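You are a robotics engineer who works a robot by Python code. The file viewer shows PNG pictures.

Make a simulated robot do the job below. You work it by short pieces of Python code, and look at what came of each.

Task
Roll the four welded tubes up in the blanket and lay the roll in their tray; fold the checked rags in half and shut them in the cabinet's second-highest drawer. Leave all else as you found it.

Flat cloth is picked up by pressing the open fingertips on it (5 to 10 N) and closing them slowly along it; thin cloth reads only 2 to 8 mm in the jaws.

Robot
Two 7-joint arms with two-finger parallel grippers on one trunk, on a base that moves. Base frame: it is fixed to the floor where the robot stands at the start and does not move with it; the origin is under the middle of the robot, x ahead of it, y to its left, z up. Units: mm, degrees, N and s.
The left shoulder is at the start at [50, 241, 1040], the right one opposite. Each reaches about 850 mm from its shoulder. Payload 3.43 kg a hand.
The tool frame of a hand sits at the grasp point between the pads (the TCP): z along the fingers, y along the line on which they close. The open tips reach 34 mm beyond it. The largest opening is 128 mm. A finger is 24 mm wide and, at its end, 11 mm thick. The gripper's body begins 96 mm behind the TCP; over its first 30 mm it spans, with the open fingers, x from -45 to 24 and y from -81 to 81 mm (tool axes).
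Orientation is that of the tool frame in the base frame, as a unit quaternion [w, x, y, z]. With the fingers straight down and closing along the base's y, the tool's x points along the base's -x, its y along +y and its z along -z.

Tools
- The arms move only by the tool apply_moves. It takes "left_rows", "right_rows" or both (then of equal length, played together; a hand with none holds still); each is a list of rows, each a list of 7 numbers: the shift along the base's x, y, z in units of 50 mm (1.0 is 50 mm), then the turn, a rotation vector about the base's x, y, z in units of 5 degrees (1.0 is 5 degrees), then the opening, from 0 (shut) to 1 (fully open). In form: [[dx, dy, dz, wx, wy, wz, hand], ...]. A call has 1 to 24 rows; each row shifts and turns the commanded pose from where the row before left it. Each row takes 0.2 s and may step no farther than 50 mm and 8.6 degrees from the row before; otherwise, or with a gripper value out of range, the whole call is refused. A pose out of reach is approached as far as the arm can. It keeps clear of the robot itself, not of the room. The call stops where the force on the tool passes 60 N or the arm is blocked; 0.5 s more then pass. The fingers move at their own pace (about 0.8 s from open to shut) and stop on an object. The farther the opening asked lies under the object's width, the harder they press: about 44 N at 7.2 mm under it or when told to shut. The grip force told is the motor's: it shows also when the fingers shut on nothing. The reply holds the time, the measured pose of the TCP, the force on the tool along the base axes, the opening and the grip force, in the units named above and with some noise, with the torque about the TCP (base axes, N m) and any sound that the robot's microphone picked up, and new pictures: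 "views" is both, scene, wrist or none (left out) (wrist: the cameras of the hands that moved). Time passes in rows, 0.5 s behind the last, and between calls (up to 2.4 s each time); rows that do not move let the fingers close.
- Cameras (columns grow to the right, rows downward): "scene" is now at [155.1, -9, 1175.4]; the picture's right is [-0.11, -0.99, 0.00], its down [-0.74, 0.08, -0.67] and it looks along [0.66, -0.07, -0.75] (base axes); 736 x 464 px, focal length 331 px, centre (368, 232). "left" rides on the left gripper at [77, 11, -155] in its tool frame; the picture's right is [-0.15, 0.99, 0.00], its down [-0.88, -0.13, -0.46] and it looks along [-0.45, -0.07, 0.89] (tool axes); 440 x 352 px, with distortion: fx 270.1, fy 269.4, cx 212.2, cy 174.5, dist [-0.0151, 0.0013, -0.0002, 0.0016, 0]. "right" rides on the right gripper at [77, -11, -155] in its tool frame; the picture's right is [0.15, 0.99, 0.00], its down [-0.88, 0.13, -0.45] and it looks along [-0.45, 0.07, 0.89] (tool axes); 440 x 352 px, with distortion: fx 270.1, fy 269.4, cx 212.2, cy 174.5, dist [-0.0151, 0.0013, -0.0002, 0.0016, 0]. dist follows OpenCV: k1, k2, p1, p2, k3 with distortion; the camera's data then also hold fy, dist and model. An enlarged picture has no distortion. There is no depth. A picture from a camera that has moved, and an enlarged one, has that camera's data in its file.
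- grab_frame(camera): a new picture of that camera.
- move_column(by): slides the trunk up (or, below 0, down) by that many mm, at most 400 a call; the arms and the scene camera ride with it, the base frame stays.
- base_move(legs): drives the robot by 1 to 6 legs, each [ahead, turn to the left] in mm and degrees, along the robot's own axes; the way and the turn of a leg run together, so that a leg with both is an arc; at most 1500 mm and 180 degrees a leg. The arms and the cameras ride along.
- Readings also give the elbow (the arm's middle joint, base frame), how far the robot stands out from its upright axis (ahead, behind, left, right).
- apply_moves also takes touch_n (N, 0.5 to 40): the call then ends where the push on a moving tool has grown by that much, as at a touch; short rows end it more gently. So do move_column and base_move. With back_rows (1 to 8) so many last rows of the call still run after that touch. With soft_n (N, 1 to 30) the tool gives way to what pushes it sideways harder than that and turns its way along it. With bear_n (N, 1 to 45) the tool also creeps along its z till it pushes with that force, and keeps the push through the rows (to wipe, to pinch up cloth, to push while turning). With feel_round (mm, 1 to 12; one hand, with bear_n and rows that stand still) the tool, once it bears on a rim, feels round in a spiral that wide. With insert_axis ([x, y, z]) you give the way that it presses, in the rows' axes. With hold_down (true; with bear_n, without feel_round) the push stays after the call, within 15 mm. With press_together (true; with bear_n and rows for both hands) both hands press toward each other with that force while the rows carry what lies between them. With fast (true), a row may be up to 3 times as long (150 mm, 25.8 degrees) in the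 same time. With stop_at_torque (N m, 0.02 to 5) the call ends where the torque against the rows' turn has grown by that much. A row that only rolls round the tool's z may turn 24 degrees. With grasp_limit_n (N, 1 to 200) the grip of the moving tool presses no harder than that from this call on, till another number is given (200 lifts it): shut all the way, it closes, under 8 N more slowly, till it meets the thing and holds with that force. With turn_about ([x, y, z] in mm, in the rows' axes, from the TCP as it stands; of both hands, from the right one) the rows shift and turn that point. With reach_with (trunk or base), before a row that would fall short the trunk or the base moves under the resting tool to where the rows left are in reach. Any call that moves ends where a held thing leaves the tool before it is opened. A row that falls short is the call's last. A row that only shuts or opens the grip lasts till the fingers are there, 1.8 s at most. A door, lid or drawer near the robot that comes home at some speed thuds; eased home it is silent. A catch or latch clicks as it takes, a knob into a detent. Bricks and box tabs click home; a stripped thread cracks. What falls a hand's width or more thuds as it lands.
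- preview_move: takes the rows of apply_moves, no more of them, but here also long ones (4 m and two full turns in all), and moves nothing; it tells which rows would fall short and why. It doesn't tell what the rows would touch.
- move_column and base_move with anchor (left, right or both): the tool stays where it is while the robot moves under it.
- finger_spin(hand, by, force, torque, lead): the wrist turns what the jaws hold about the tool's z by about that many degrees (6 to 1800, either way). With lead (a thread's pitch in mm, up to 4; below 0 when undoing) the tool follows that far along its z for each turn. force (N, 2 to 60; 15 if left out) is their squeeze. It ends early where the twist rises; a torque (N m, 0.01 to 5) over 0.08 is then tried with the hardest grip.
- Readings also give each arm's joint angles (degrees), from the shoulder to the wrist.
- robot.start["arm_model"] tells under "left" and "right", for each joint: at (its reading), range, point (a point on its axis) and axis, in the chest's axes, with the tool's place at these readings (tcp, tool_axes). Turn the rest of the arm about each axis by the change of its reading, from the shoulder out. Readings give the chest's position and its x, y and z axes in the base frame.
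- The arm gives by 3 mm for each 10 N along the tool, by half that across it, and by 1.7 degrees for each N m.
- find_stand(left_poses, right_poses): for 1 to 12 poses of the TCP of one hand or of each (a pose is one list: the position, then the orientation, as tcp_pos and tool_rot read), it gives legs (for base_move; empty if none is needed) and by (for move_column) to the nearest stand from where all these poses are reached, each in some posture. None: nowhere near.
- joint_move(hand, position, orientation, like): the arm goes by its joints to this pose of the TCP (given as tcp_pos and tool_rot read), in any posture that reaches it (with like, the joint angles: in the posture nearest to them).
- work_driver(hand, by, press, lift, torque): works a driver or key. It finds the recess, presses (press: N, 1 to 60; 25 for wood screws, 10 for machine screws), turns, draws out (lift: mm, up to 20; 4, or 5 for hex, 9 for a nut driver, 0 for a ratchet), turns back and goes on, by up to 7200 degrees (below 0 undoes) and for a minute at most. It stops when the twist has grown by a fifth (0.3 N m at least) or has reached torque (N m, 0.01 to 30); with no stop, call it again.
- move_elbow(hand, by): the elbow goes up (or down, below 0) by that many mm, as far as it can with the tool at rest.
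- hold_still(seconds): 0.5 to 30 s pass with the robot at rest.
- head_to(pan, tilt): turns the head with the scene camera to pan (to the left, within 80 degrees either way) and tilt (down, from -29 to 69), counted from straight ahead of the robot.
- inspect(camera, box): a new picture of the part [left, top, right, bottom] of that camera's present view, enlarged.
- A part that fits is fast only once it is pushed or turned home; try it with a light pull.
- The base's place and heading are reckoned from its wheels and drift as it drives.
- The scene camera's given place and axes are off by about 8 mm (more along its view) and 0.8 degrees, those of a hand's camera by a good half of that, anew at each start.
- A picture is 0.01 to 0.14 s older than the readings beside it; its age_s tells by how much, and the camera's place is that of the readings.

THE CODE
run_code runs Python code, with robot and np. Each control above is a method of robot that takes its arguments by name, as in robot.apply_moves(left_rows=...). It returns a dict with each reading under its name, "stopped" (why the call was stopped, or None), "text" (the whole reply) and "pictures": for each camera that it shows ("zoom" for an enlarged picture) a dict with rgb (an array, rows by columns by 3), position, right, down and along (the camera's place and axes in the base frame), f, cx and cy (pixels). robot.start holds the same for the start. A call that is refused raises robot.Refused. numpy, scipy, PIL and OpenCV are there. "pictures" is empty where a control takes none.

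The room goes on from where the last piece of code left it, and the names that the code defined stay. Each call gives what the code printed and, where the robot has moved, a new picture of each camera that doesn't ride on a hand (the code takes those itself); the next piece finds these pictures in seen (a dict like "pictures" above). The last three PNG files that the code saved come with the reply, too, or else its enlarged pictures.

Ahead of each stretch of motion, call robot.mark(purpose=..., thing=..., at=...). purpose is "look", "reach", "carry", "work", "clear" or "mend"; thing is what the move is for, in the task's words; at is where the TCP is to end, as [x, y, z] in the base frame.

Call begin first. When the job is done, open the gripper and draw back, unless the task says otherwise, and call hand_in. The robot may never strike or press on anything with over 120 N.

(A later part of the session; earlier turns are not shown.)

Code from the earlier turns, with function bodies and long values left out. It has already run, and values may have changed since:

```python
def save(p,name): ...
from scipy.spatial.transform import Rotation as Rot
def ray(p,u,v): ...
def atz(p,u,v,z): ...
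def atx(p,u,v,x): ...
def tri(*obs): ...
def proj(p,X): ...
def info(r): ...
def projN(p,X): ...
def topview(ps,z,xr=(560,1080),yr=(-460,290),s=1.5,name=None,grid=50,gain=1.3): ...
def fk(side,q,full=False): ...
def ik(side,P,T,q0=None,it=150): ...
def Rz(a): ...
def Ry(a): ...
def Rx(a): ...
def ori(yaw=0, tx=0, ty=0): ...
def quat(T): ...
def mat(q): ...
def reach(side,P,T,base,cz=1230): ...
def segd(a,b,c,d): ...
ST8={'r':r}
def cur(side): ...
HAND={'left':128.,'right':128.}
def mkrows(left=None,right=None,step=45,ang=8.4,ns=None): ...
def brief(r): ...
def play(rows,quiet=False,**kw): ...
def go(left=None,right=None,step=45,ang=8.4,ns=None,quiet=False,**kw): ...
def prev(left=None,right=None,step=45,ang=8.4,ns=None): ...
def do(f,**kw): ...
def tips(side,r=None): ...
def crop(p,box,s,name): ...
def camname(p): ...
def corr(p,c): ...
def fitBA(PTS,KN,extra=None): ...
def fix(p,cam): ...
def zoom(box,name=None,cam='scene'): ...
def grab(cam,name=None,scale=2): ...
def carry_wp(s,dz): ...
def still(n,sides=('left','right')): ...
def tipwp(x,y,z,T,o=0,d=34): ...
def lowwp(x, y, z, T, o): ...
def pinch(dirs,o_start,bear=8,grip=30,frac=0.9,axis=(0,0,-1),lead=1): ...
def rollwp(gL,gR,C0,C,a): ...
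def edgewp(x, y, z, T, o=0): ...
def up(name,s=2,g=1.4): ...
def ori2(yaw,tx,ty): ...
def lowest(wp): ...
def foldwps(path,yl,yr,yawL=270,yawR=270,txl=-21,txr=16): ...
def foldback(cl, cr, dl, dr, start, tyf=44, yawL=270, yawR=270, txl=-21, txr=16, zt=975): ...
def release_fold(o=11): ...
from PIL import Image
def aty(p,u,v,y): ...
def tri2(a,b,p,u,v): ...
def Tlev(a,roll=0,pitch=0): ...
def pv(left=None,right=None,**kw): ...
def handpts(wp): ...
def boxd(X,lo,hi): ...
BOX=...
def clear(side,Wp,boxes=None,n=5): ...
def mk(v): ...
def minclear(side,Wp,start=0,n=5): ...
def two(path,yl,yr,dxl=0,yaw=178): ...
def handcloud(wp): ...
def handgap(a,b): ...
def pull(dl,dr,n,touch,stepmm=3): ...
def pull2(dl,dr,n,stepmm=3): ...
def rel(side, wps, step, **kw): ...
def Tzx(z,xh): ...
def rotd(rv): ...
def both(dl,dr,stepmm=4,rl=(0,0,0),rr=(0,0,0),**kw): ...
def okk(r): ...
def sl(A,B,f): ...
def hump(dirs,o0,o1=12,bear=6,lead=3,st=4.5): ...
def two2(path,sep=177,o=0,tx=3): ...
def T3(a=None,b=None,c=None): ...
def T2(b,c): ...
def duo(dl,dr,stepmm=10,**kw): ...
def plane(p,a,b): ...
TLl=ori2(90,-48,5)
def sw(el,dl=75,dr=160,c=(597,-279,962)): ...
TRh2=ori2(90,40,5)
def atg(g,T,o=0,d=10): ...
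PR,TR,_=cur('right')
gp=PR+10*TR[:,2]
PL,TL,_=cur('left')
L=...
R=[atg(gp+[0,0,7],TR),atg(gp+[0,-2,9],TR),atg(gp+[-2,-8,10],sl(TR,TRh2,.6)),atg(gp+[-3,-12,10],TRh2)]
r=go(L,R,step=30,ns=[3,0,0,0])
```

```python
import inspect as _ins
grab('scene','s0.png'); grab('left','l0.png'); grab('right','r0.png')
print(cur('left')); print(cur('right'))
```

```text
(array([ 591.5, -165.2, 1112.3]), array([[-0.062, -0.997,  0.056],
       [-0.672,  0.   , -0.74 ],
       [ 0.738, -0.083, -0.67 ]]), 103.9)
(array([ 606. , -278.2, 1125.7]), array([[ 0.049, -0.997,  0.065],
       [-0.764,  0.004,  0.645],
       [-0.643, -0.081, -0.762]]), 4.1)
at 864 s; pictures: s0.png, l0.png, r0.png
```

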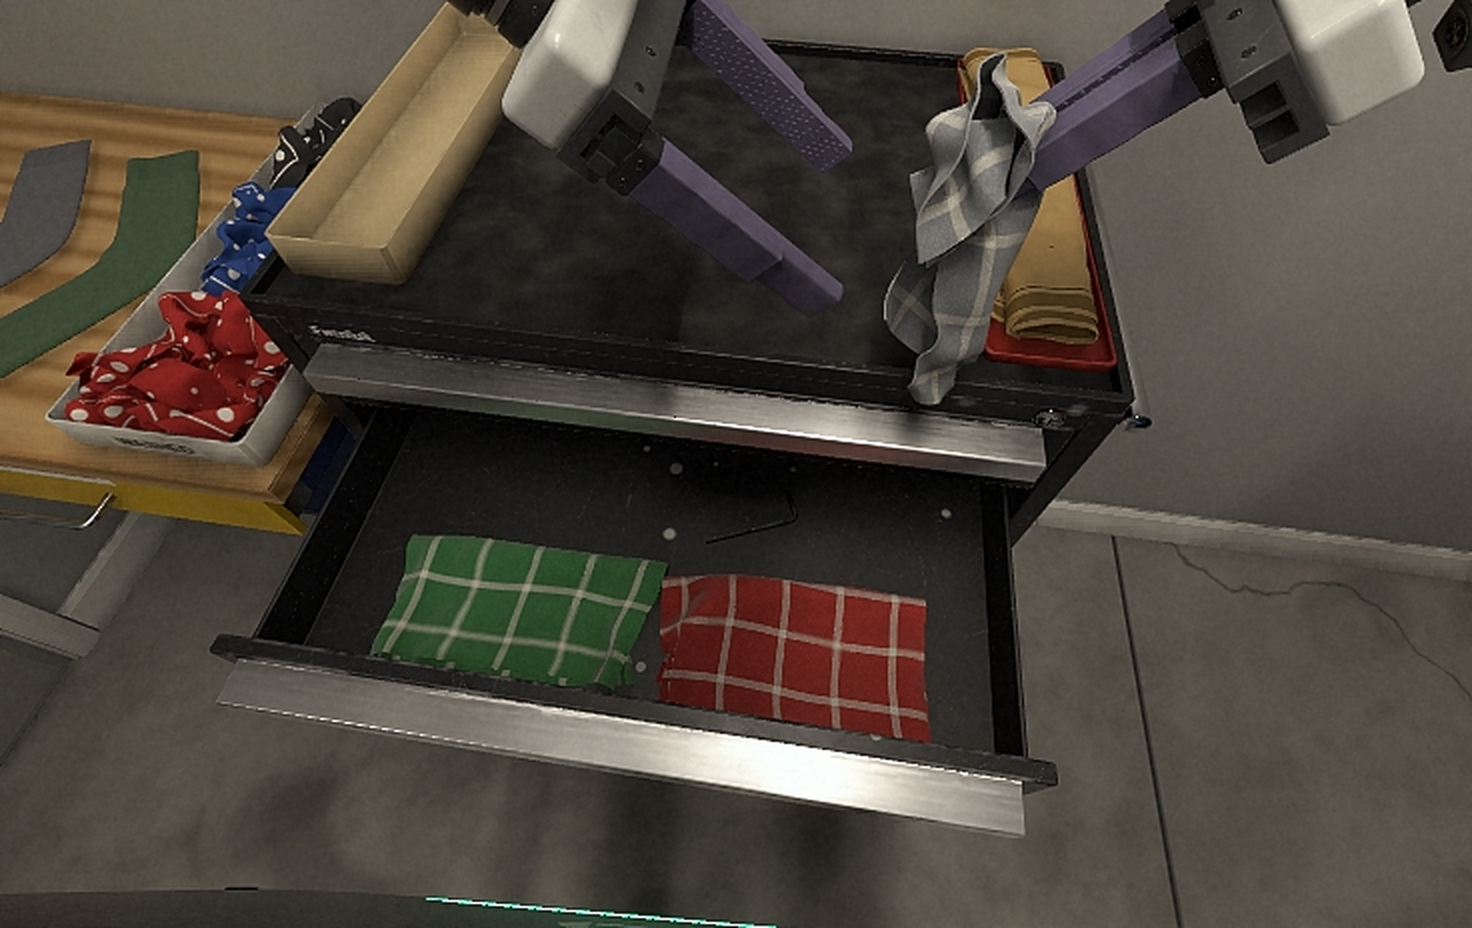

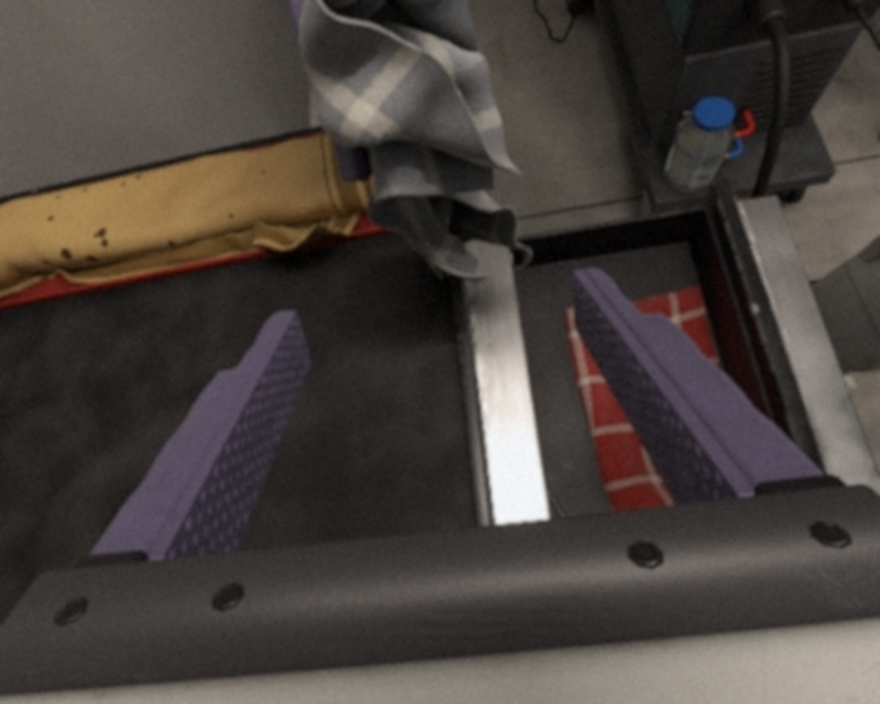

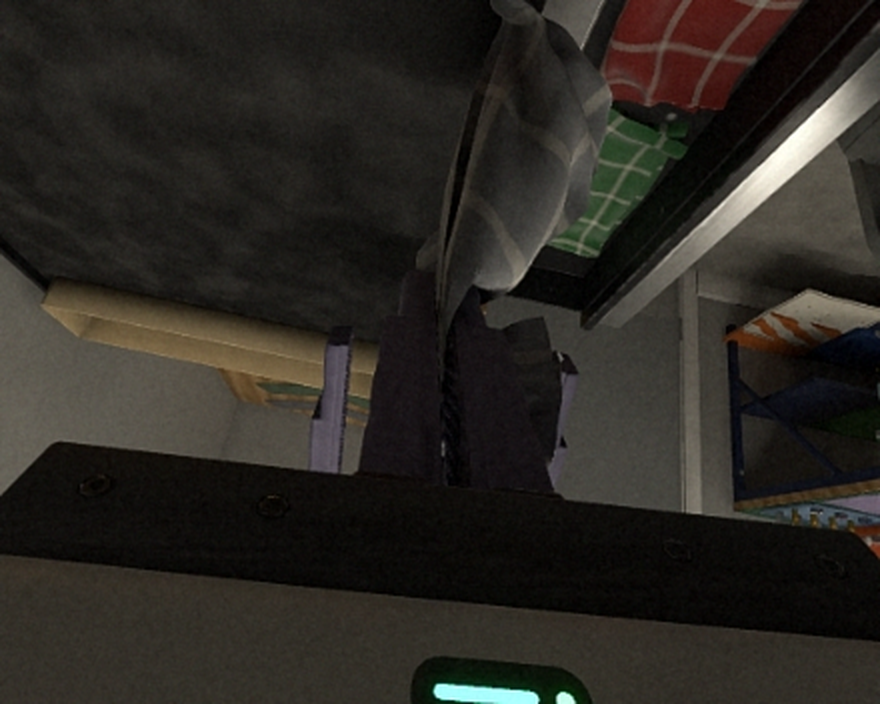

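```python
print(HAND, BOX if 'BOX' in globals() else None)
W=tipwp(603,-290,1022,TLl,104)
print(handgap(W,cur('right')), handgap((W[0],W[1],4),cur('right')))
rows=mkrows([W],None,20,8.4,None)
print(rows.keys(), len(rows['left']))
print(robot.preview_move(left_rows=rows['left'])['text'])
```

```text
{'left': 104.0, 'right': 0.0} {'cab': ([588, -432, 0], [1050, 252, 969]), 'h1': ([552, -372, 905], [600, 214, 930]), 'h2': ([316, -370, 808], [370, 214, 840]), 'h3': ([552, -372, 712], [600, 214, 740]), 'tray': ([619, -412, 960], [1030, -316, 973]), 'bin': ([636, 133, 960], [1032, 240, 1002]), 'dR': ([350, -395, 745], [600, -370, 842]), 'dL': ([350, 210, 745], [600, 238, 842]), 'dF': ([350, -395, 745], [376, 238, 842]), 'roll': ([630, -402, 960], [1025, -328, 1012])}
23 23
dict_keys(['left']) 7
every row is in reach
at 864 s; pictures: scene
```

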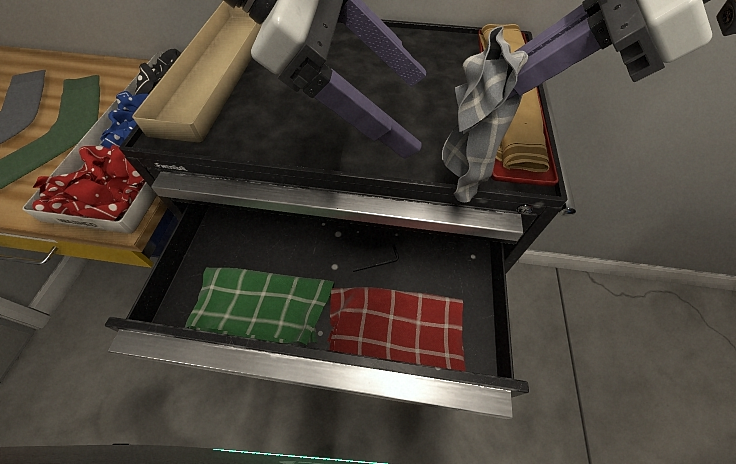

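```python
robot.mark(purpose='mend',thing='grey checked rag caught on the cabinet top',at=[float(x) for x in W[0]])
r=go(left=[W],step=20,quiet=True)
print(r['stopped'],r['left_force'],r['right_force'],cur('left')[0],cur('right')[0])
grab('left','l0.png'); grab('right','r0.png'); zoom((400,60,560,230),'z0.png')
```

```text
None [-2.0, 2.1, -0.1] [-2.1, 2.3, -21.2] [ 601.1 -264.5 1043.7] [ 606.  -278.3 1125.7]
at 867 s; pictures: scene, l0.png, r0.png, z0.png
```

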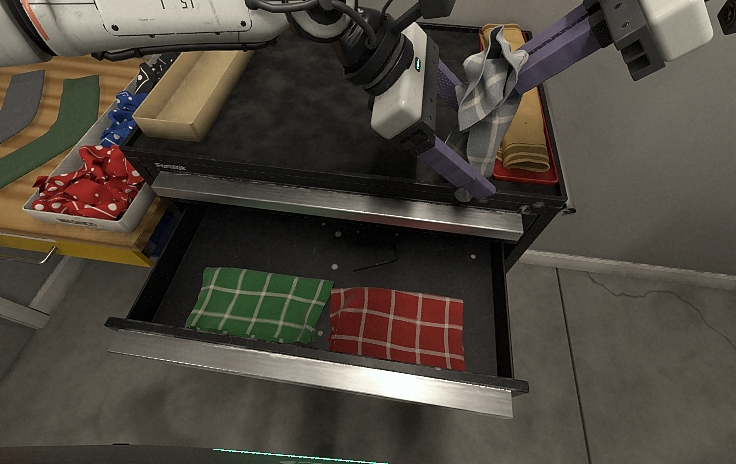

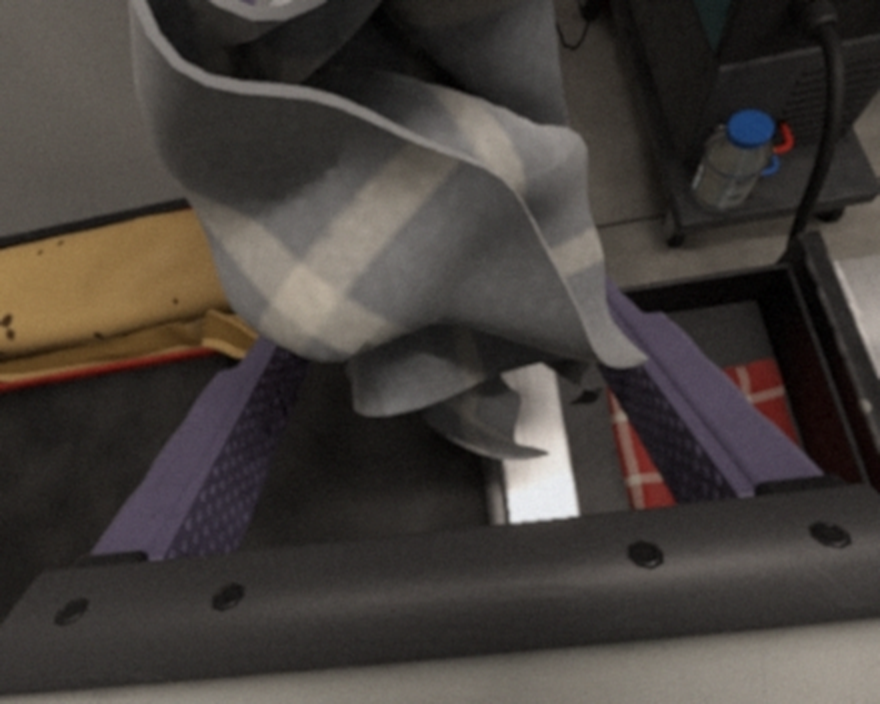

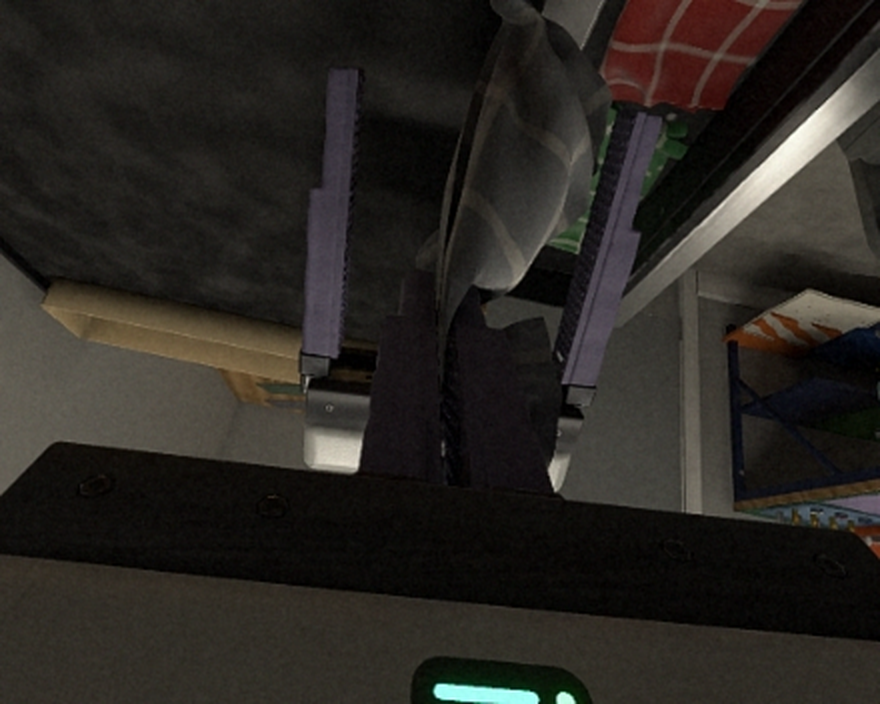

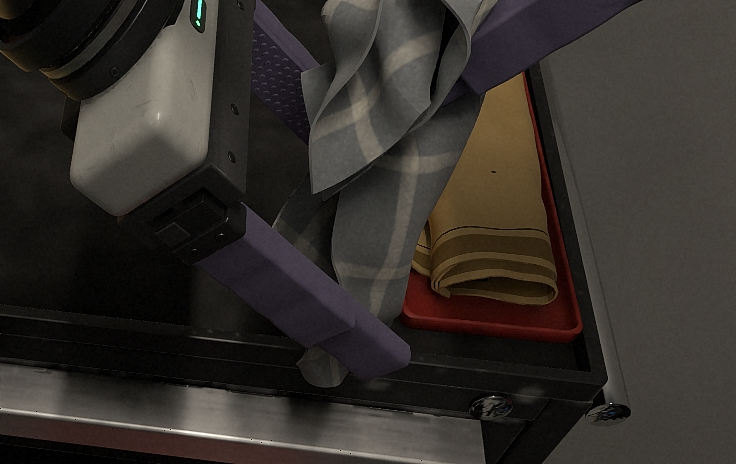

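```python
rows=[[0,0,0,0,0,0,o/128] for o in (80,56,36,22,14)]+[[0,0,0,0,0,0,0]]+[[0,0,0,0,0,0,0]]*2
r=play({'left':rows},True)
print(r['stopped'],r['left_force'],r['right_force'],r['left_opening'],r['left_grasp_force'],r['right_opening'],r['right_grasp_force'])
grab('left','l0.png'); grab('right','r0.png'); zoom((400,60,560,230),'z0.png')
```

```text
None [1.5, -0.8, 0.8] [-5.2, 3.8, -22.6] 4.1 43.8 4.1 44.3
at 870 s; pictures: scene, l0.png, r0.png, z0.png
```

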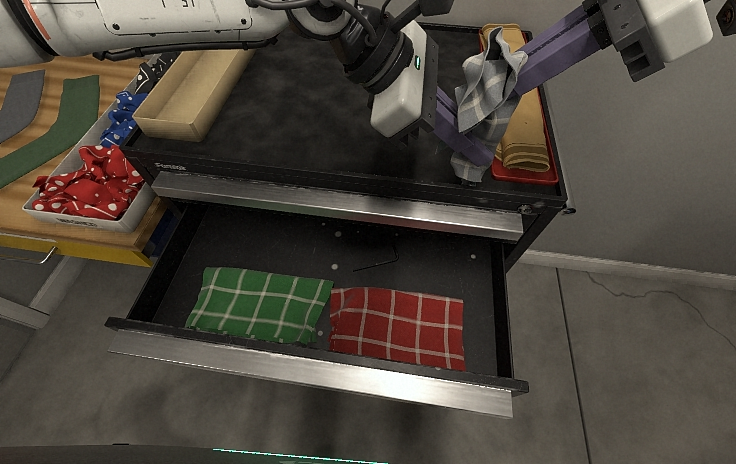

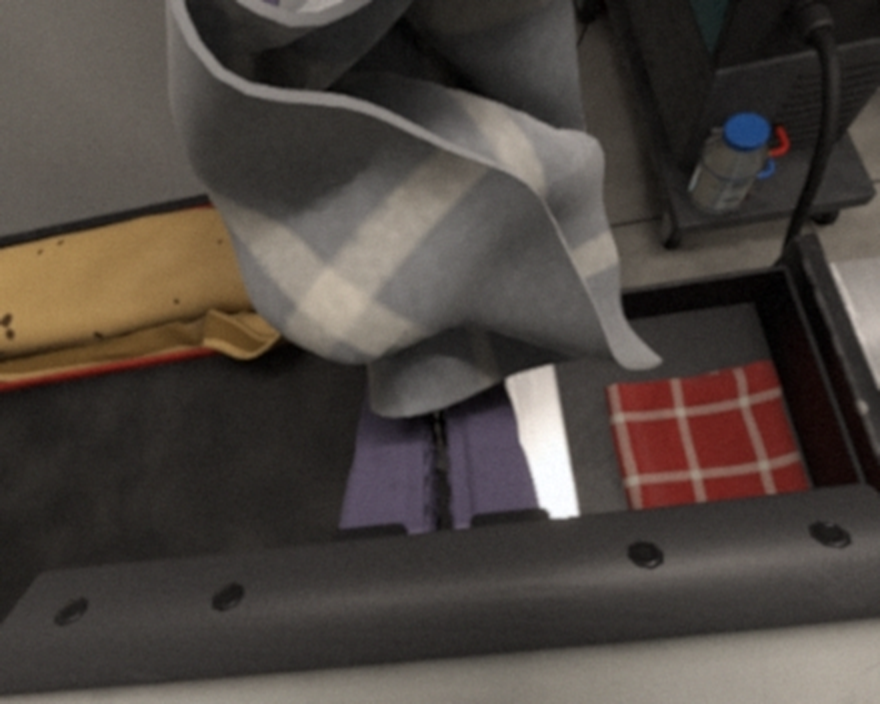

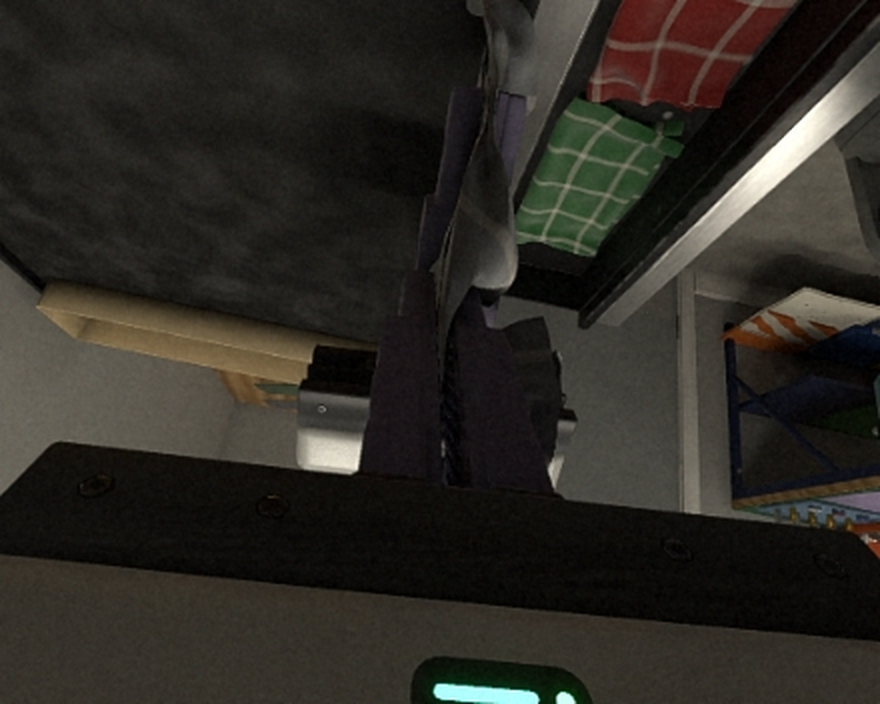

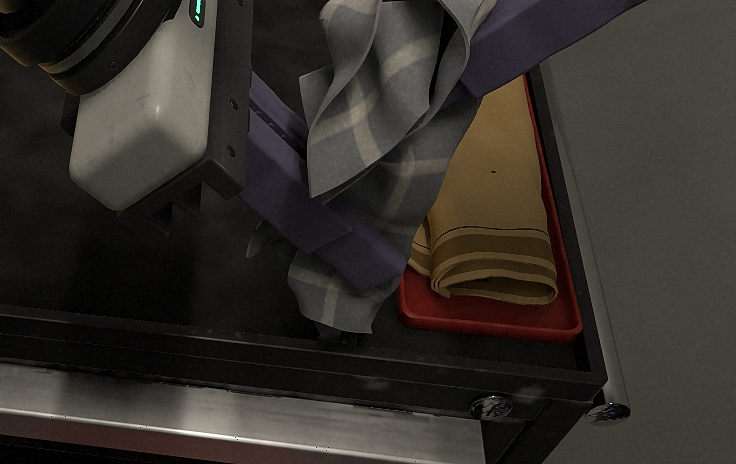

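```python
zoom((440,160,500,200),'z0.png')
r=both((-2,0,20),(-2,0,13),4)
zoom((440,160,500,200),'z1.png'); zoom((200,0,300,80),'z2.png','right')
```

```text
None
  left [ 602.1 -289.  1026.3] F [4.8, -1.6, -23.4] 23.9 open 4.1 44.4
  right [ 605.7 -256.1 1104.8] F [-7.4, 2.2, -35.6] 36.4 open 4.1 44.1
  sum [ -2.6   0.6 -59. ] 59.1 gap 22
at 872 s; pictures: scene, z0.png, z1.png, z2.png
```

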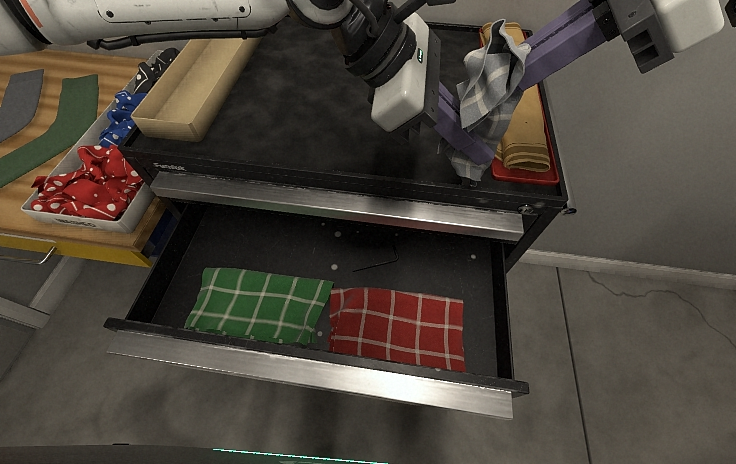

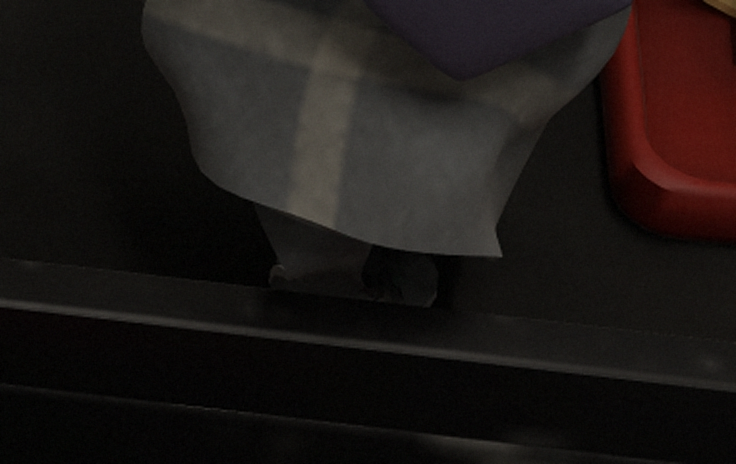

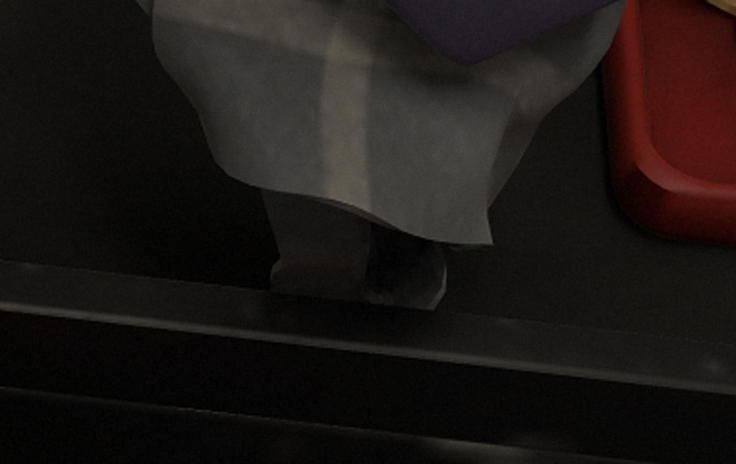

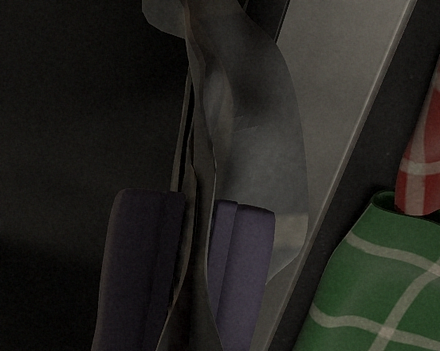

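```python
r=both((-5,0,20),(-3,0,12),4)
zoom((440,160,500,200),'z1.png'); up('z1.png',1,2.2) if False else None
def bright(name,g=2.0):
    im=np.asarray(Image.open(name).convert('RGB')).astype(float)/255
    im=np.clip(im*g,0,1)**0.8
    Image.fromarray((im*255).astype(np.uint8)).save(name)
bright('z1.png'); zoom((200,0,300,80),'z2.png','right'); bright('z2.png')
```

```text
None
  left [ 600.  -287.8 1029.7] F [9.4, -1.4, -47.7] 48.6 open 4.1 44.1
  right [ 603.9 -256.7 1109.6] F [-11.9, 2.9, -43.3] 45.0 open 4.1 44.2
  sum [ -2.5   1.5 -91. ] 91.0 gap 23
at 874 s; pictures: scene, z1.png, z2.png
```

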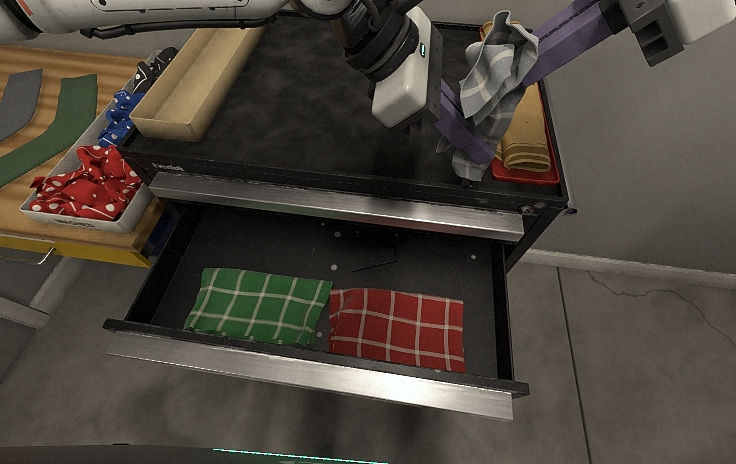

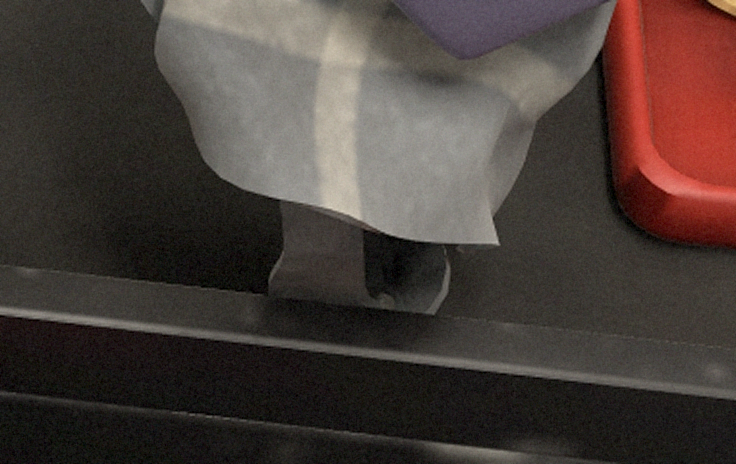

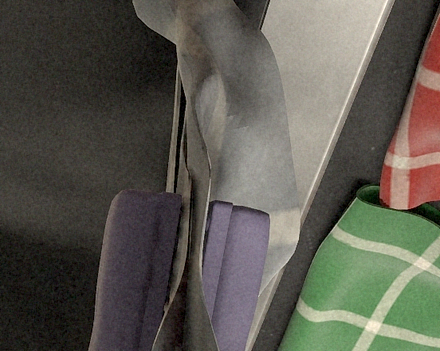

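```python
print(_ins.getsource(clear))
c=np.array([595,-279,968.])
def swing(el,frac):
    a=90-el
    R=Rot.from_rotvec([0,-np.radians(a),0]).as_matrix(); Rh=Rot.from_rotvec([0,-np.radians(a*frac),0]).as_matrix()
    out=[]
    for s in ('left','right'):
        P,T,o=cur(s); g=P+20*T[:,2]
        g2=c+R@(g-c); T2=Rh@T
        out.append((g2-20*T2[:,2],T2,0))
    return out
for frac in (1,0.7,0.5):
    L=[];R_=[]
    for el in (75,60,45,30,15,0,-8):
        a,b=swing(el,frac); L.append(a);R_.append(b)
        print(frac,el,a[0].round(),b[0].round(),handgap(a,b),clear('left',a),clear('right',b))
    rows=mkrows(L,R_,45,8.4,None)
    print(len(rows['left']),robot.preview_move(left_rows=rows['left'][:24],right_rows=rows['right'][:24])['text'])
```

```text
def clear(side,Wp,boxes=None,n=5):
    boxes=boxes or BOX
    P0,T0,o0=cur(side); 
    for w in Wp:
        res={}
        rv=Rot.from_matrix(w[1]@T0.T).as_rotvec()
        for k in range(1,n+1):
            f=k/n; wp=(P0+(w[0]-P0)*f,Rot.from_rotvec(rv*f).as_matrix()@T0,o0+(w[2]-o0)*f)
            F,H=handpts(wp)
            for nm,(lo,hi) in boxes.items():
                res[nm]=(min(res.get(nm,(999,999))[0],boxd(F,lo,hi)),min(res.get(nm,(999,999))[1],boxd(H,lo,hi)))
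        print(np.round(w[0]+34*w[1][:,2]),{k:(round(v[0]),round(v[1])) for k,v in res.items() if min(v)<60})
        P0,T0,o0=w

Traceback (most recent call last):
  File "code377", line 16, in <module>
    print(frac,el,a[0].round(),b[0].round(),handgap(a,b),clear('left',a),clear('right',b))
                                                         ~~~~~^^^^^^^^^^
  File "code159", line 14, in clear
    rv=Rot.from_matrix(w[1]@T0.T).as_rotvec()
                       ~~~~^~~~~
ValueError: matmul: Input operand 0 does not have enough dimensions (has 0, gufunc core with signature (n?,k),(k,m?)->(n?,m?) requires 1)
at 874 s; pictures: none, as the robot has not moved
```

```python
for frac in (1,0.7,0.5):
    L=[];R_=[]
    for el in (75,60,45,30,15,0,-8):
        a,b=swing(el,frac); L.append(a);R_.append(b)
        print(frac,el,a[0].round(),b[0].round(),handgap(a,b))
    clear('left',L); clear('right',R_)
    rows=mkrows(L,R_,45,8.4,None)
    print(len(rows['left']),robot.preview_move(left_rows=rows['left'][:24],right_rows=rows['right'][:24])['text'])
```

```text
1 75 [ 576. -264. 1052.] [ 559. -278. 1132.] 23
1 60 [ 555. -264. 1044.] [ 518. -278. 1117.] 23
1 45 [ 537. -264. 1031.] [ 482. -278. 1092.] 23
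1 30 [ 523. -264. 1014.] [ 453. -278. 1058.] 23
1 15 [ 513. -264.  994.] [ 435. -278. 1019.] 23
1 0 [ 510. -264.  972.] [ 427. -278.  976.] 23
1 -8 [ 510. -264.  960.] [ 428. -278.  952.] 23
[ 584. -288. 1029.] {'cab': (50, 90), 'roll': (47, 177)}
[ 568. -288. 1024.] {'cab': (48, 89), 'roll': (60, 187)}
[ 555. -288. 1015.] {'cab': (47, 88)}
[ 544. -288. 1003.] {'cab': (46, 87), 'h1': (60, 81)}
[ 537. -288.  989.] {'cab': (45, 87), 'h1': (47, 66)}
[ 533. -288.  973.] {'cab': (45, 85), 'h1': (34, 52), 'h2': (124, 59), 'dF': (119, 54)}
[ 533. -288.  964.] {'cab': (44, 81), 'h1': (27, 45), 'h2': (109, 42), 'dF': (103, 48)}
[ 567. -257. 1107.] {}
[ 532. -257. 1095.] {}
[ 501. -257. 1074.] {}
[ 477. -257. 1047.] {}
[ 461. -257. 1013.] {}
[ 453. -257.  977.] {'h2': (109, 49), 'dR': (110, 49), 'dF': (108, 49)}
[ 454. -257.  957.] {'h2': (75, 9), 'dR': (79, 15), 'dF': (73, 14)}
13 right hand would fall short: row 5, 6, 7, 8, 9, 10, 11, 12, 13 (row 5: joint 4 at its end (1 is at the shoulder); short by 14.0 mm and 5.0 degrees; another posture of the arm reaches the last pose; with reach_with the robot looks for a place from which the rows are in reach)
0.7 75 [ 578. -264. 1052.] [ 560. -278. 1132.] 23
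0.7 60 [ 557. -264. 1045.] [ 520. -278. 1118.] 23
0.7 45 [ 540. -264. 1033.] [ 484. -278. 1094.] 23
0.7 30 [ 525. -264. 1018.] [ 456. -278. 1062.] 22
0.7 15 [ 516. -264.  999.] [ 437. -278. 1024.] 21
0.7 0 [ 511. -264.  978.] [ 429. -278.  983.] 19
0.7 -8 [ 510. -264.  967.] [ 428. -278.  960.] 18
[ 583. -288. 1029.] {'cab': (50, 91), 'roll': (47, 176)}
[ 567. -288. 1023.] {'cab': (49, 91), 'roll': (59, 183)}
[ 553. -288. 1014.] {'cab': (48, 91)}
[ 542. -288. 1001.] {'cab': (46, 88), 'h1': (58, 90)}
[ 535. -288.  985.] {'cab': (44, 85), 'h1': (44, 78)}
[ 532. -288.  968.] {'cab': (43, 82), 'h1': (30, 65)}
[ 533. -288.  959.] {'cab': (43, 81), 'h1': (22, 59)}
[ 566. -257. 1107.] {}
[ 530. -257. 1094.] {}
[ 499. -257. 1073.] {}
[ 475. -257. 1044.] {}
[ 459. -257. 1009.] {}
[ 452. -257.  972.] {}
[ 453. -257.  952.] {'dF': (108, 60)}
13 right hand would fall short: row 6, 7, 8, 9, 10, 11, 12, 13 (row 6: joint 4 at its end (1 is at the shoulder); short by 16.0 mm and 4.0 degrees; no clear posture reaches the last pose from here; it does with the base -100.0 mm ahead and 0.0 to the left; it does with the tool turned by [9.0, -12.0, -3.0] degrees about the base axes; with reach_with the robot looks for a place from which the rows are in reach)
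0.5 75 [ 578. -264. 1052.] [ 561. -278. 1133.] 23
0.5 60 [ 559. -264. 1045.] [ 521. -278. 1119.] 22
0.5 45 [ 542. -264. 1034.] [ 487. -278. 1096.] 21
0.5 30 [ 528. -264. 1019.] [ 459. -278. 1064.] 18
0.5 15 [ 518. -264. 1001.] [ 440. -278. 1027.] 14
0.5 0 [ 513. -264.  982.] [ 431. -278.  987.] 12
0.5 -8 [ 513. -264.  971.] [ 431. -278.  965.] 14
[ 583. -288. 1029.] {'cab': (51, 92), 'roll': (47, 176)}
[ 566. -288. 1023.] {'cab': (49, 92), 'roll': (59, 181)}
[ 552. -288. 1013.] {'cab': (47, 88)}
[ 541. -288.  999.] {'cab': (44, 83), 'h1': (58, 96)}
[ 533. -288.  983.] {'cab': (43, 79), 'h1': (45, 84)}
[ 531. -288.  966.] {'cab': (43, 74), 'h1': (31, 72)}
[ 531. -288.  956.] {'cab': (43, 72), 'h1': (24, 66)}
[ 566. -257. 1107.] {}
[ 529. -257. 1094.] {}
[ 498. -257. 1072.] {}
[ 473. -257. 1042.] {}
[ 457. -257. 1007.] {}
[ 451. -257.  969.] {}
[ 451. -257.  948.] {}
7 right hand would fall short: row 4, 5, 6, 7 (row 4: joint 4 at its end (1 is at the shoulder); short by 40.0 mm and 7.0 degrees; the last pose is in reach with the trunk moved by -350.0 mm; with reach_with the robot looks for a place from which the rows are in reach)
at 874 s; pictures: scene
```

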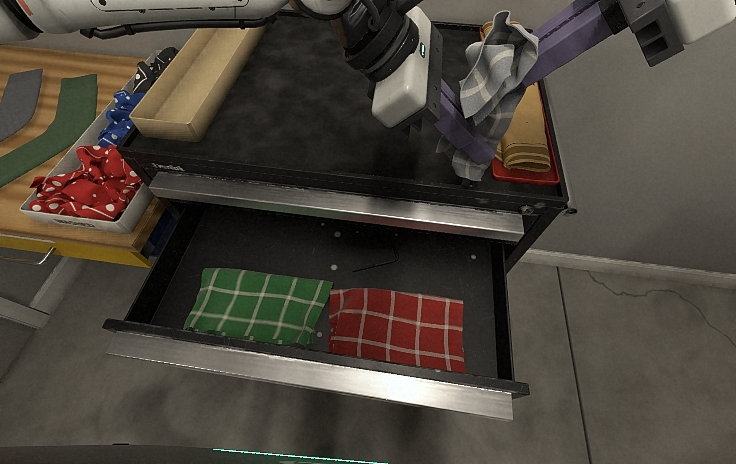

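```python
def swing2(el,fl,fr,ext=30):
    a=90-el
    R=Rot.from_rotvec([0,-np.radians(a),0]).as_matrix()
    out=[]
    for s,f in (('left',fl),('right',fr)):
        Rh=Rot.from_rotvec([0,-np.radians(a*f),0]).as_matrix()
        P,T,o=cur(s); g=P+20*T[:,2]
        g2=c+R@(g-c+[0,0,ext])-[0,0,ext]; T2=Rh@T
        out.append((g2-20*T2[:,2],T2,0))
    return out
for fl,fr in ((0,0),(0.3,0),(0.5,0),(0.2,0.2),(0.5,0.2)):
    L=[];R_=[];G=[]
    for el in (75,60,45,30,15,0,-8):
        a,b=swing2(el,fl,fr); L.append(a);R_.append(b)
        a,b=swing2(el,fl,fr,0); G.append(handgap(a,b))
    rows=mkrows(L,R_,45,8.4,None)
    print(fl,fr,G,len(rows['left']),robot.preview_move(left_rows=rows['left'][:24],right_rows=rows['right'][:24])['text'])
print(ST8['r']['text'])
```

```text
0 0 [22, 18, 12, 22, 31, 37, 37] 13 every row is in reach
0.3 0 [22, 19, 13, 9, 21, 24, 24] 13 every row is in reach
0.5 0 [21, 18, 15, 10, 9, 19, 20] 13 every row is in reach
0.2 0.2 [23, 20, 15, 13, 22, 29, 33] 13 right hand would fall short: row 8, 9, 10, 11, 12, 13 (row 8: joint 4 at its end (1 is at the shoulder); short by 21.0 mm and 1.0 degrees; the last pose is in reach with the trunk moved by -300.0 mm; with reach_with the robot looks for a place from which the rows are in reach)
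0.5 0.2 [22, 20, 17, 13, 8, 13, 19] 13 right hand would fall short: row 8, 9, 10, 11, 12, 13 (row 8: joint 4 at its end (1 is at the shoulder); short by 21.0 mm and 1.0 degrees; the last pose is in reach with the trunk moved by -300.0 mm; with reach_with the robot looks for a place from which the rows are in reach)
time: 873.6
left_tcp_pos: [598.7, -263.5, 1053.5]
left_tool_rot: [-0.255, -0.643, 0.661, -0.292]
left_force: [9.4, -1.4, -47.7]
left_moment: [0.12, 0.21, 0.2]
left_opening: 4.1
left_grasp_force: 44.1
left_joint angles: [94.0, 21.5, -96.8, 90.2, -64.1, 43.2, -37.0]
left_elbow: [440.0, 170.0, 1248.0]
right_tcp_pos: [602.6, -278.3, 1135.8]
right_tool_rot: [-0.256, 0.672, -0.659, -0.222]
right_force: [-11.9, 2.9, -43.3]
right_moment: [0.14, -0.33, -0.58]
right_opening: 4.1
right_grasp_force: 44.2
right_joint angles: [87.0, 51.1, -69.3, 100.6, 113.0, -74.9, -38.3]
right_elbow: [396.0, -641.0, 1226.0]
left joints allow a turn about the tool's z of: [140.0, -280.0]
right joints allow a turn about the tool's z of: [220.0, -130.0]
trunk travel left (down, up): [-403.0, -2.0]
robot x, y, heading: [115.3, -187.5, 2.9]
stands out: [550.0, 280.0, 400.0, 540.0]
chest position: [119.9, -185.6, 1230.1]
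chest axes: [[0.9986, 0.0527, -0.0076], [-0.0527, 0.9986, 0.0018], [0.0077, -0.0014, 1.0]]
head pan, tilt: [3.9, 57.9]
stops so far: 5, the hardest at 62 N
at 874 s; pictures: scene
```

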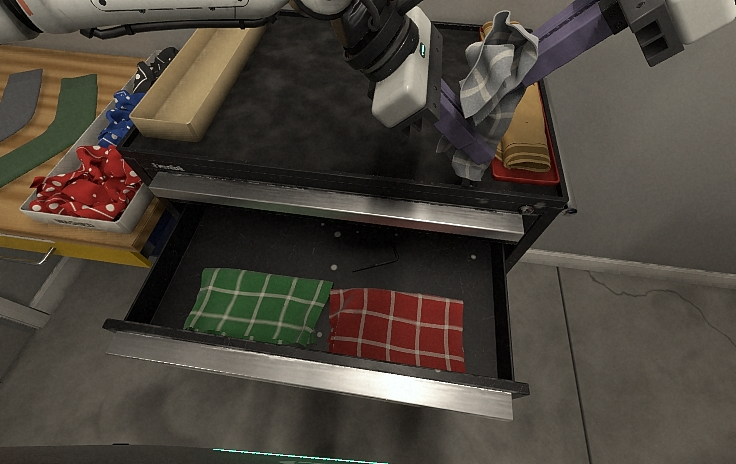

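```python
EL=90.
def U(el): return np.array([-np.cos(np.radians(el)),0,np.sin(np.radians(el))])
def sstep(el2,FL=51,FR=53,RL=88,RR=138,dy=(0,0)):
    global EL
    r=ST8['r']; fl=np.linalg.norm(r['left_force']); fr=np.linalg.norm(r['right_force'])
    du=U(el2)-U(EL); u=U(el2)
    cl=np.clip((FL-fl)*0.5,-6,6); cr=np.clip((FR-fr)*0.6,-6,7)
    r=both(RL*du+cl*u+[0,dy[0],0],RR*du+cr*u+[0,dy[1],0],5)
    if r['stopped']!='preview': EL=el2
    return r
robot.mark(purpose='mend',thing='grey checked rag caught on the cabinet top',at=[520,-264,1000])
for el in (84,74,64):
    r=sstep(el)
    if r['stopped'] or min(np.linalg.norm(r['left_force']),np.linalg.norm(r['right_force']))<30: break
zoom((420,150,510,215),'z1.png'); bright('z1.png'); grab('right','r0.png'); bright('r0.png',1.5); grab('left','l0.png')
```

```text
None
  left [ 594.  -285.4 1036.7] F [13.0, -5.8, -51.4] 53.3 open 4.1 43.7
  right [ 592.  -260.6 1119.8] F [-4.5, 4.9, -50.3] 50.7 open 4.2 43.8
  sum [   8.5   -0.9 -101.7] 102.1 gap 29
None
  left [ 583.7 -285.2 1034.8] F [18.4, -6.3, -44.9] 48.9 open 4.1 44.1
  right [ 573.3 -260.8 1117.3] F [8.5, 5.0, -48.3] 49.3 open 4.2 44.0
  sum [ 26.9  -1.3 -93.2] 97.0 gap 30
None
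  left [ 573.8 -284.9 1033.1] F [23.5, -6.4, -42.4] 48.9 open 4.4 44.2
  right [ 555.6 -261.5 1112.8] F [17.1, 5.0, -45.9] 49.2 open 4.4 44.2
  sum [ 40.6  -1.4 -88.3] 97.2 gap 29
at 879 s; pictures: scene, z1.png, r0.png, l0.png
```

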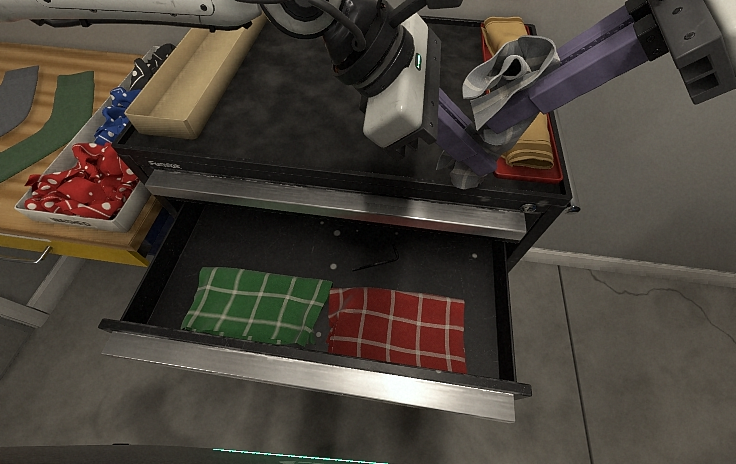

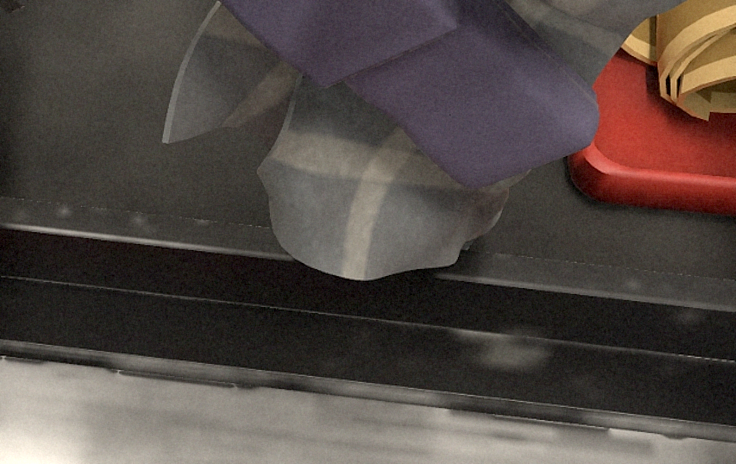

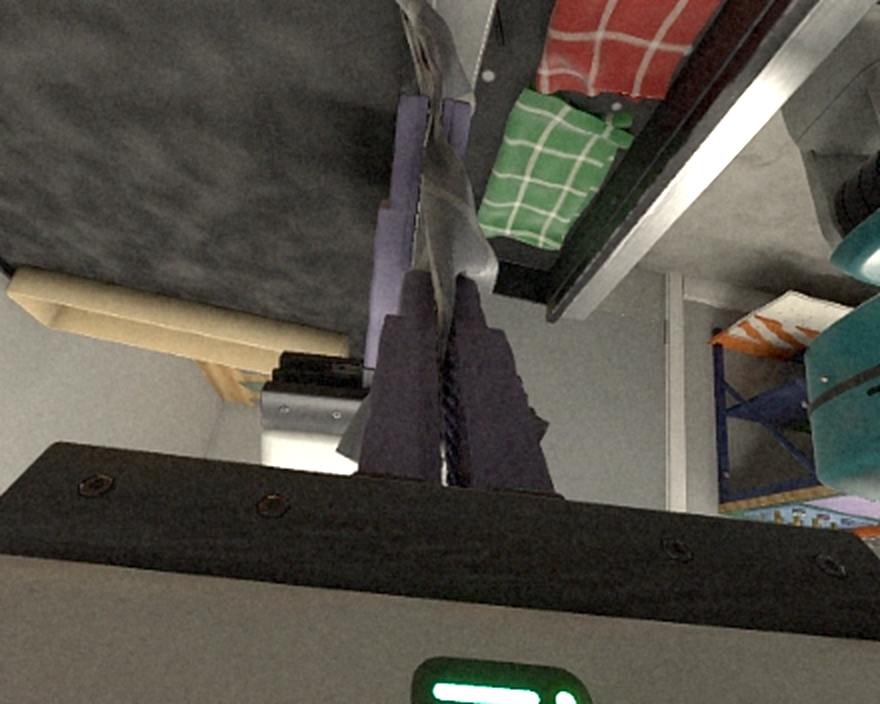

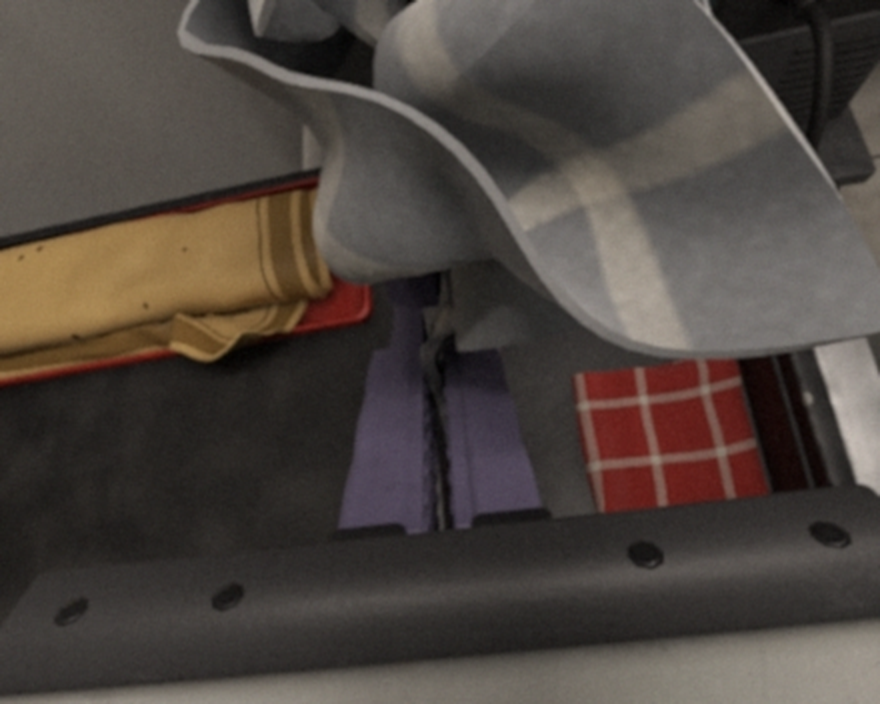

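```python
for el in (54,44,34):
    r=sstep(el,52,54)
    if r['stopped'] or min(np.linalg.norm(r['left_force']),np.linalg.norm(r['right_force']))<30: break
zoom((420,150,510,215),'z1.png'); bright('z1.png'); grab('right','r0.png'); bright('r0.png',1.5); grab('left','l0.png')
```

```text
None
  left [ 564.8 -284.8 1029.3] F [30.5, -6.5, -39.3] 50.2 open 6.0 44.2
  right [ 538.5 -261.9 1106.1] F [24.5, 7.8, -43.2] 50.3 open 4.8 43.7
  sum [ 55.    1.3 -82.5] 99.2 gap 29
None
  left [ 556.3 -284.4 1024.1] F [34.3, -7.3, -34.3] 49.1 open 8.2 44.3
  right [ 521.9 -262.4 1096.5] F [31.2, 4.9, -37.5] 49.0 open 5.3 43.9
  sum [ 65.5  -2.4 -71.8] 97.2 gap 27
None
  left [ 548.2 -284.7 1017.5] F [37.5, -6.5, -28.6] 47.6 open 11.1 43.4
  right [ 507.2 -263.3 1084.8] F [33.7, 4.5, -28.3] 44.2 open 5.6 44.3
  sum [ 71.2  -2.  -56.9] 91.2 gap 25
at 883 s; pictures: scene, z1.png, r0.png, l0.png
```

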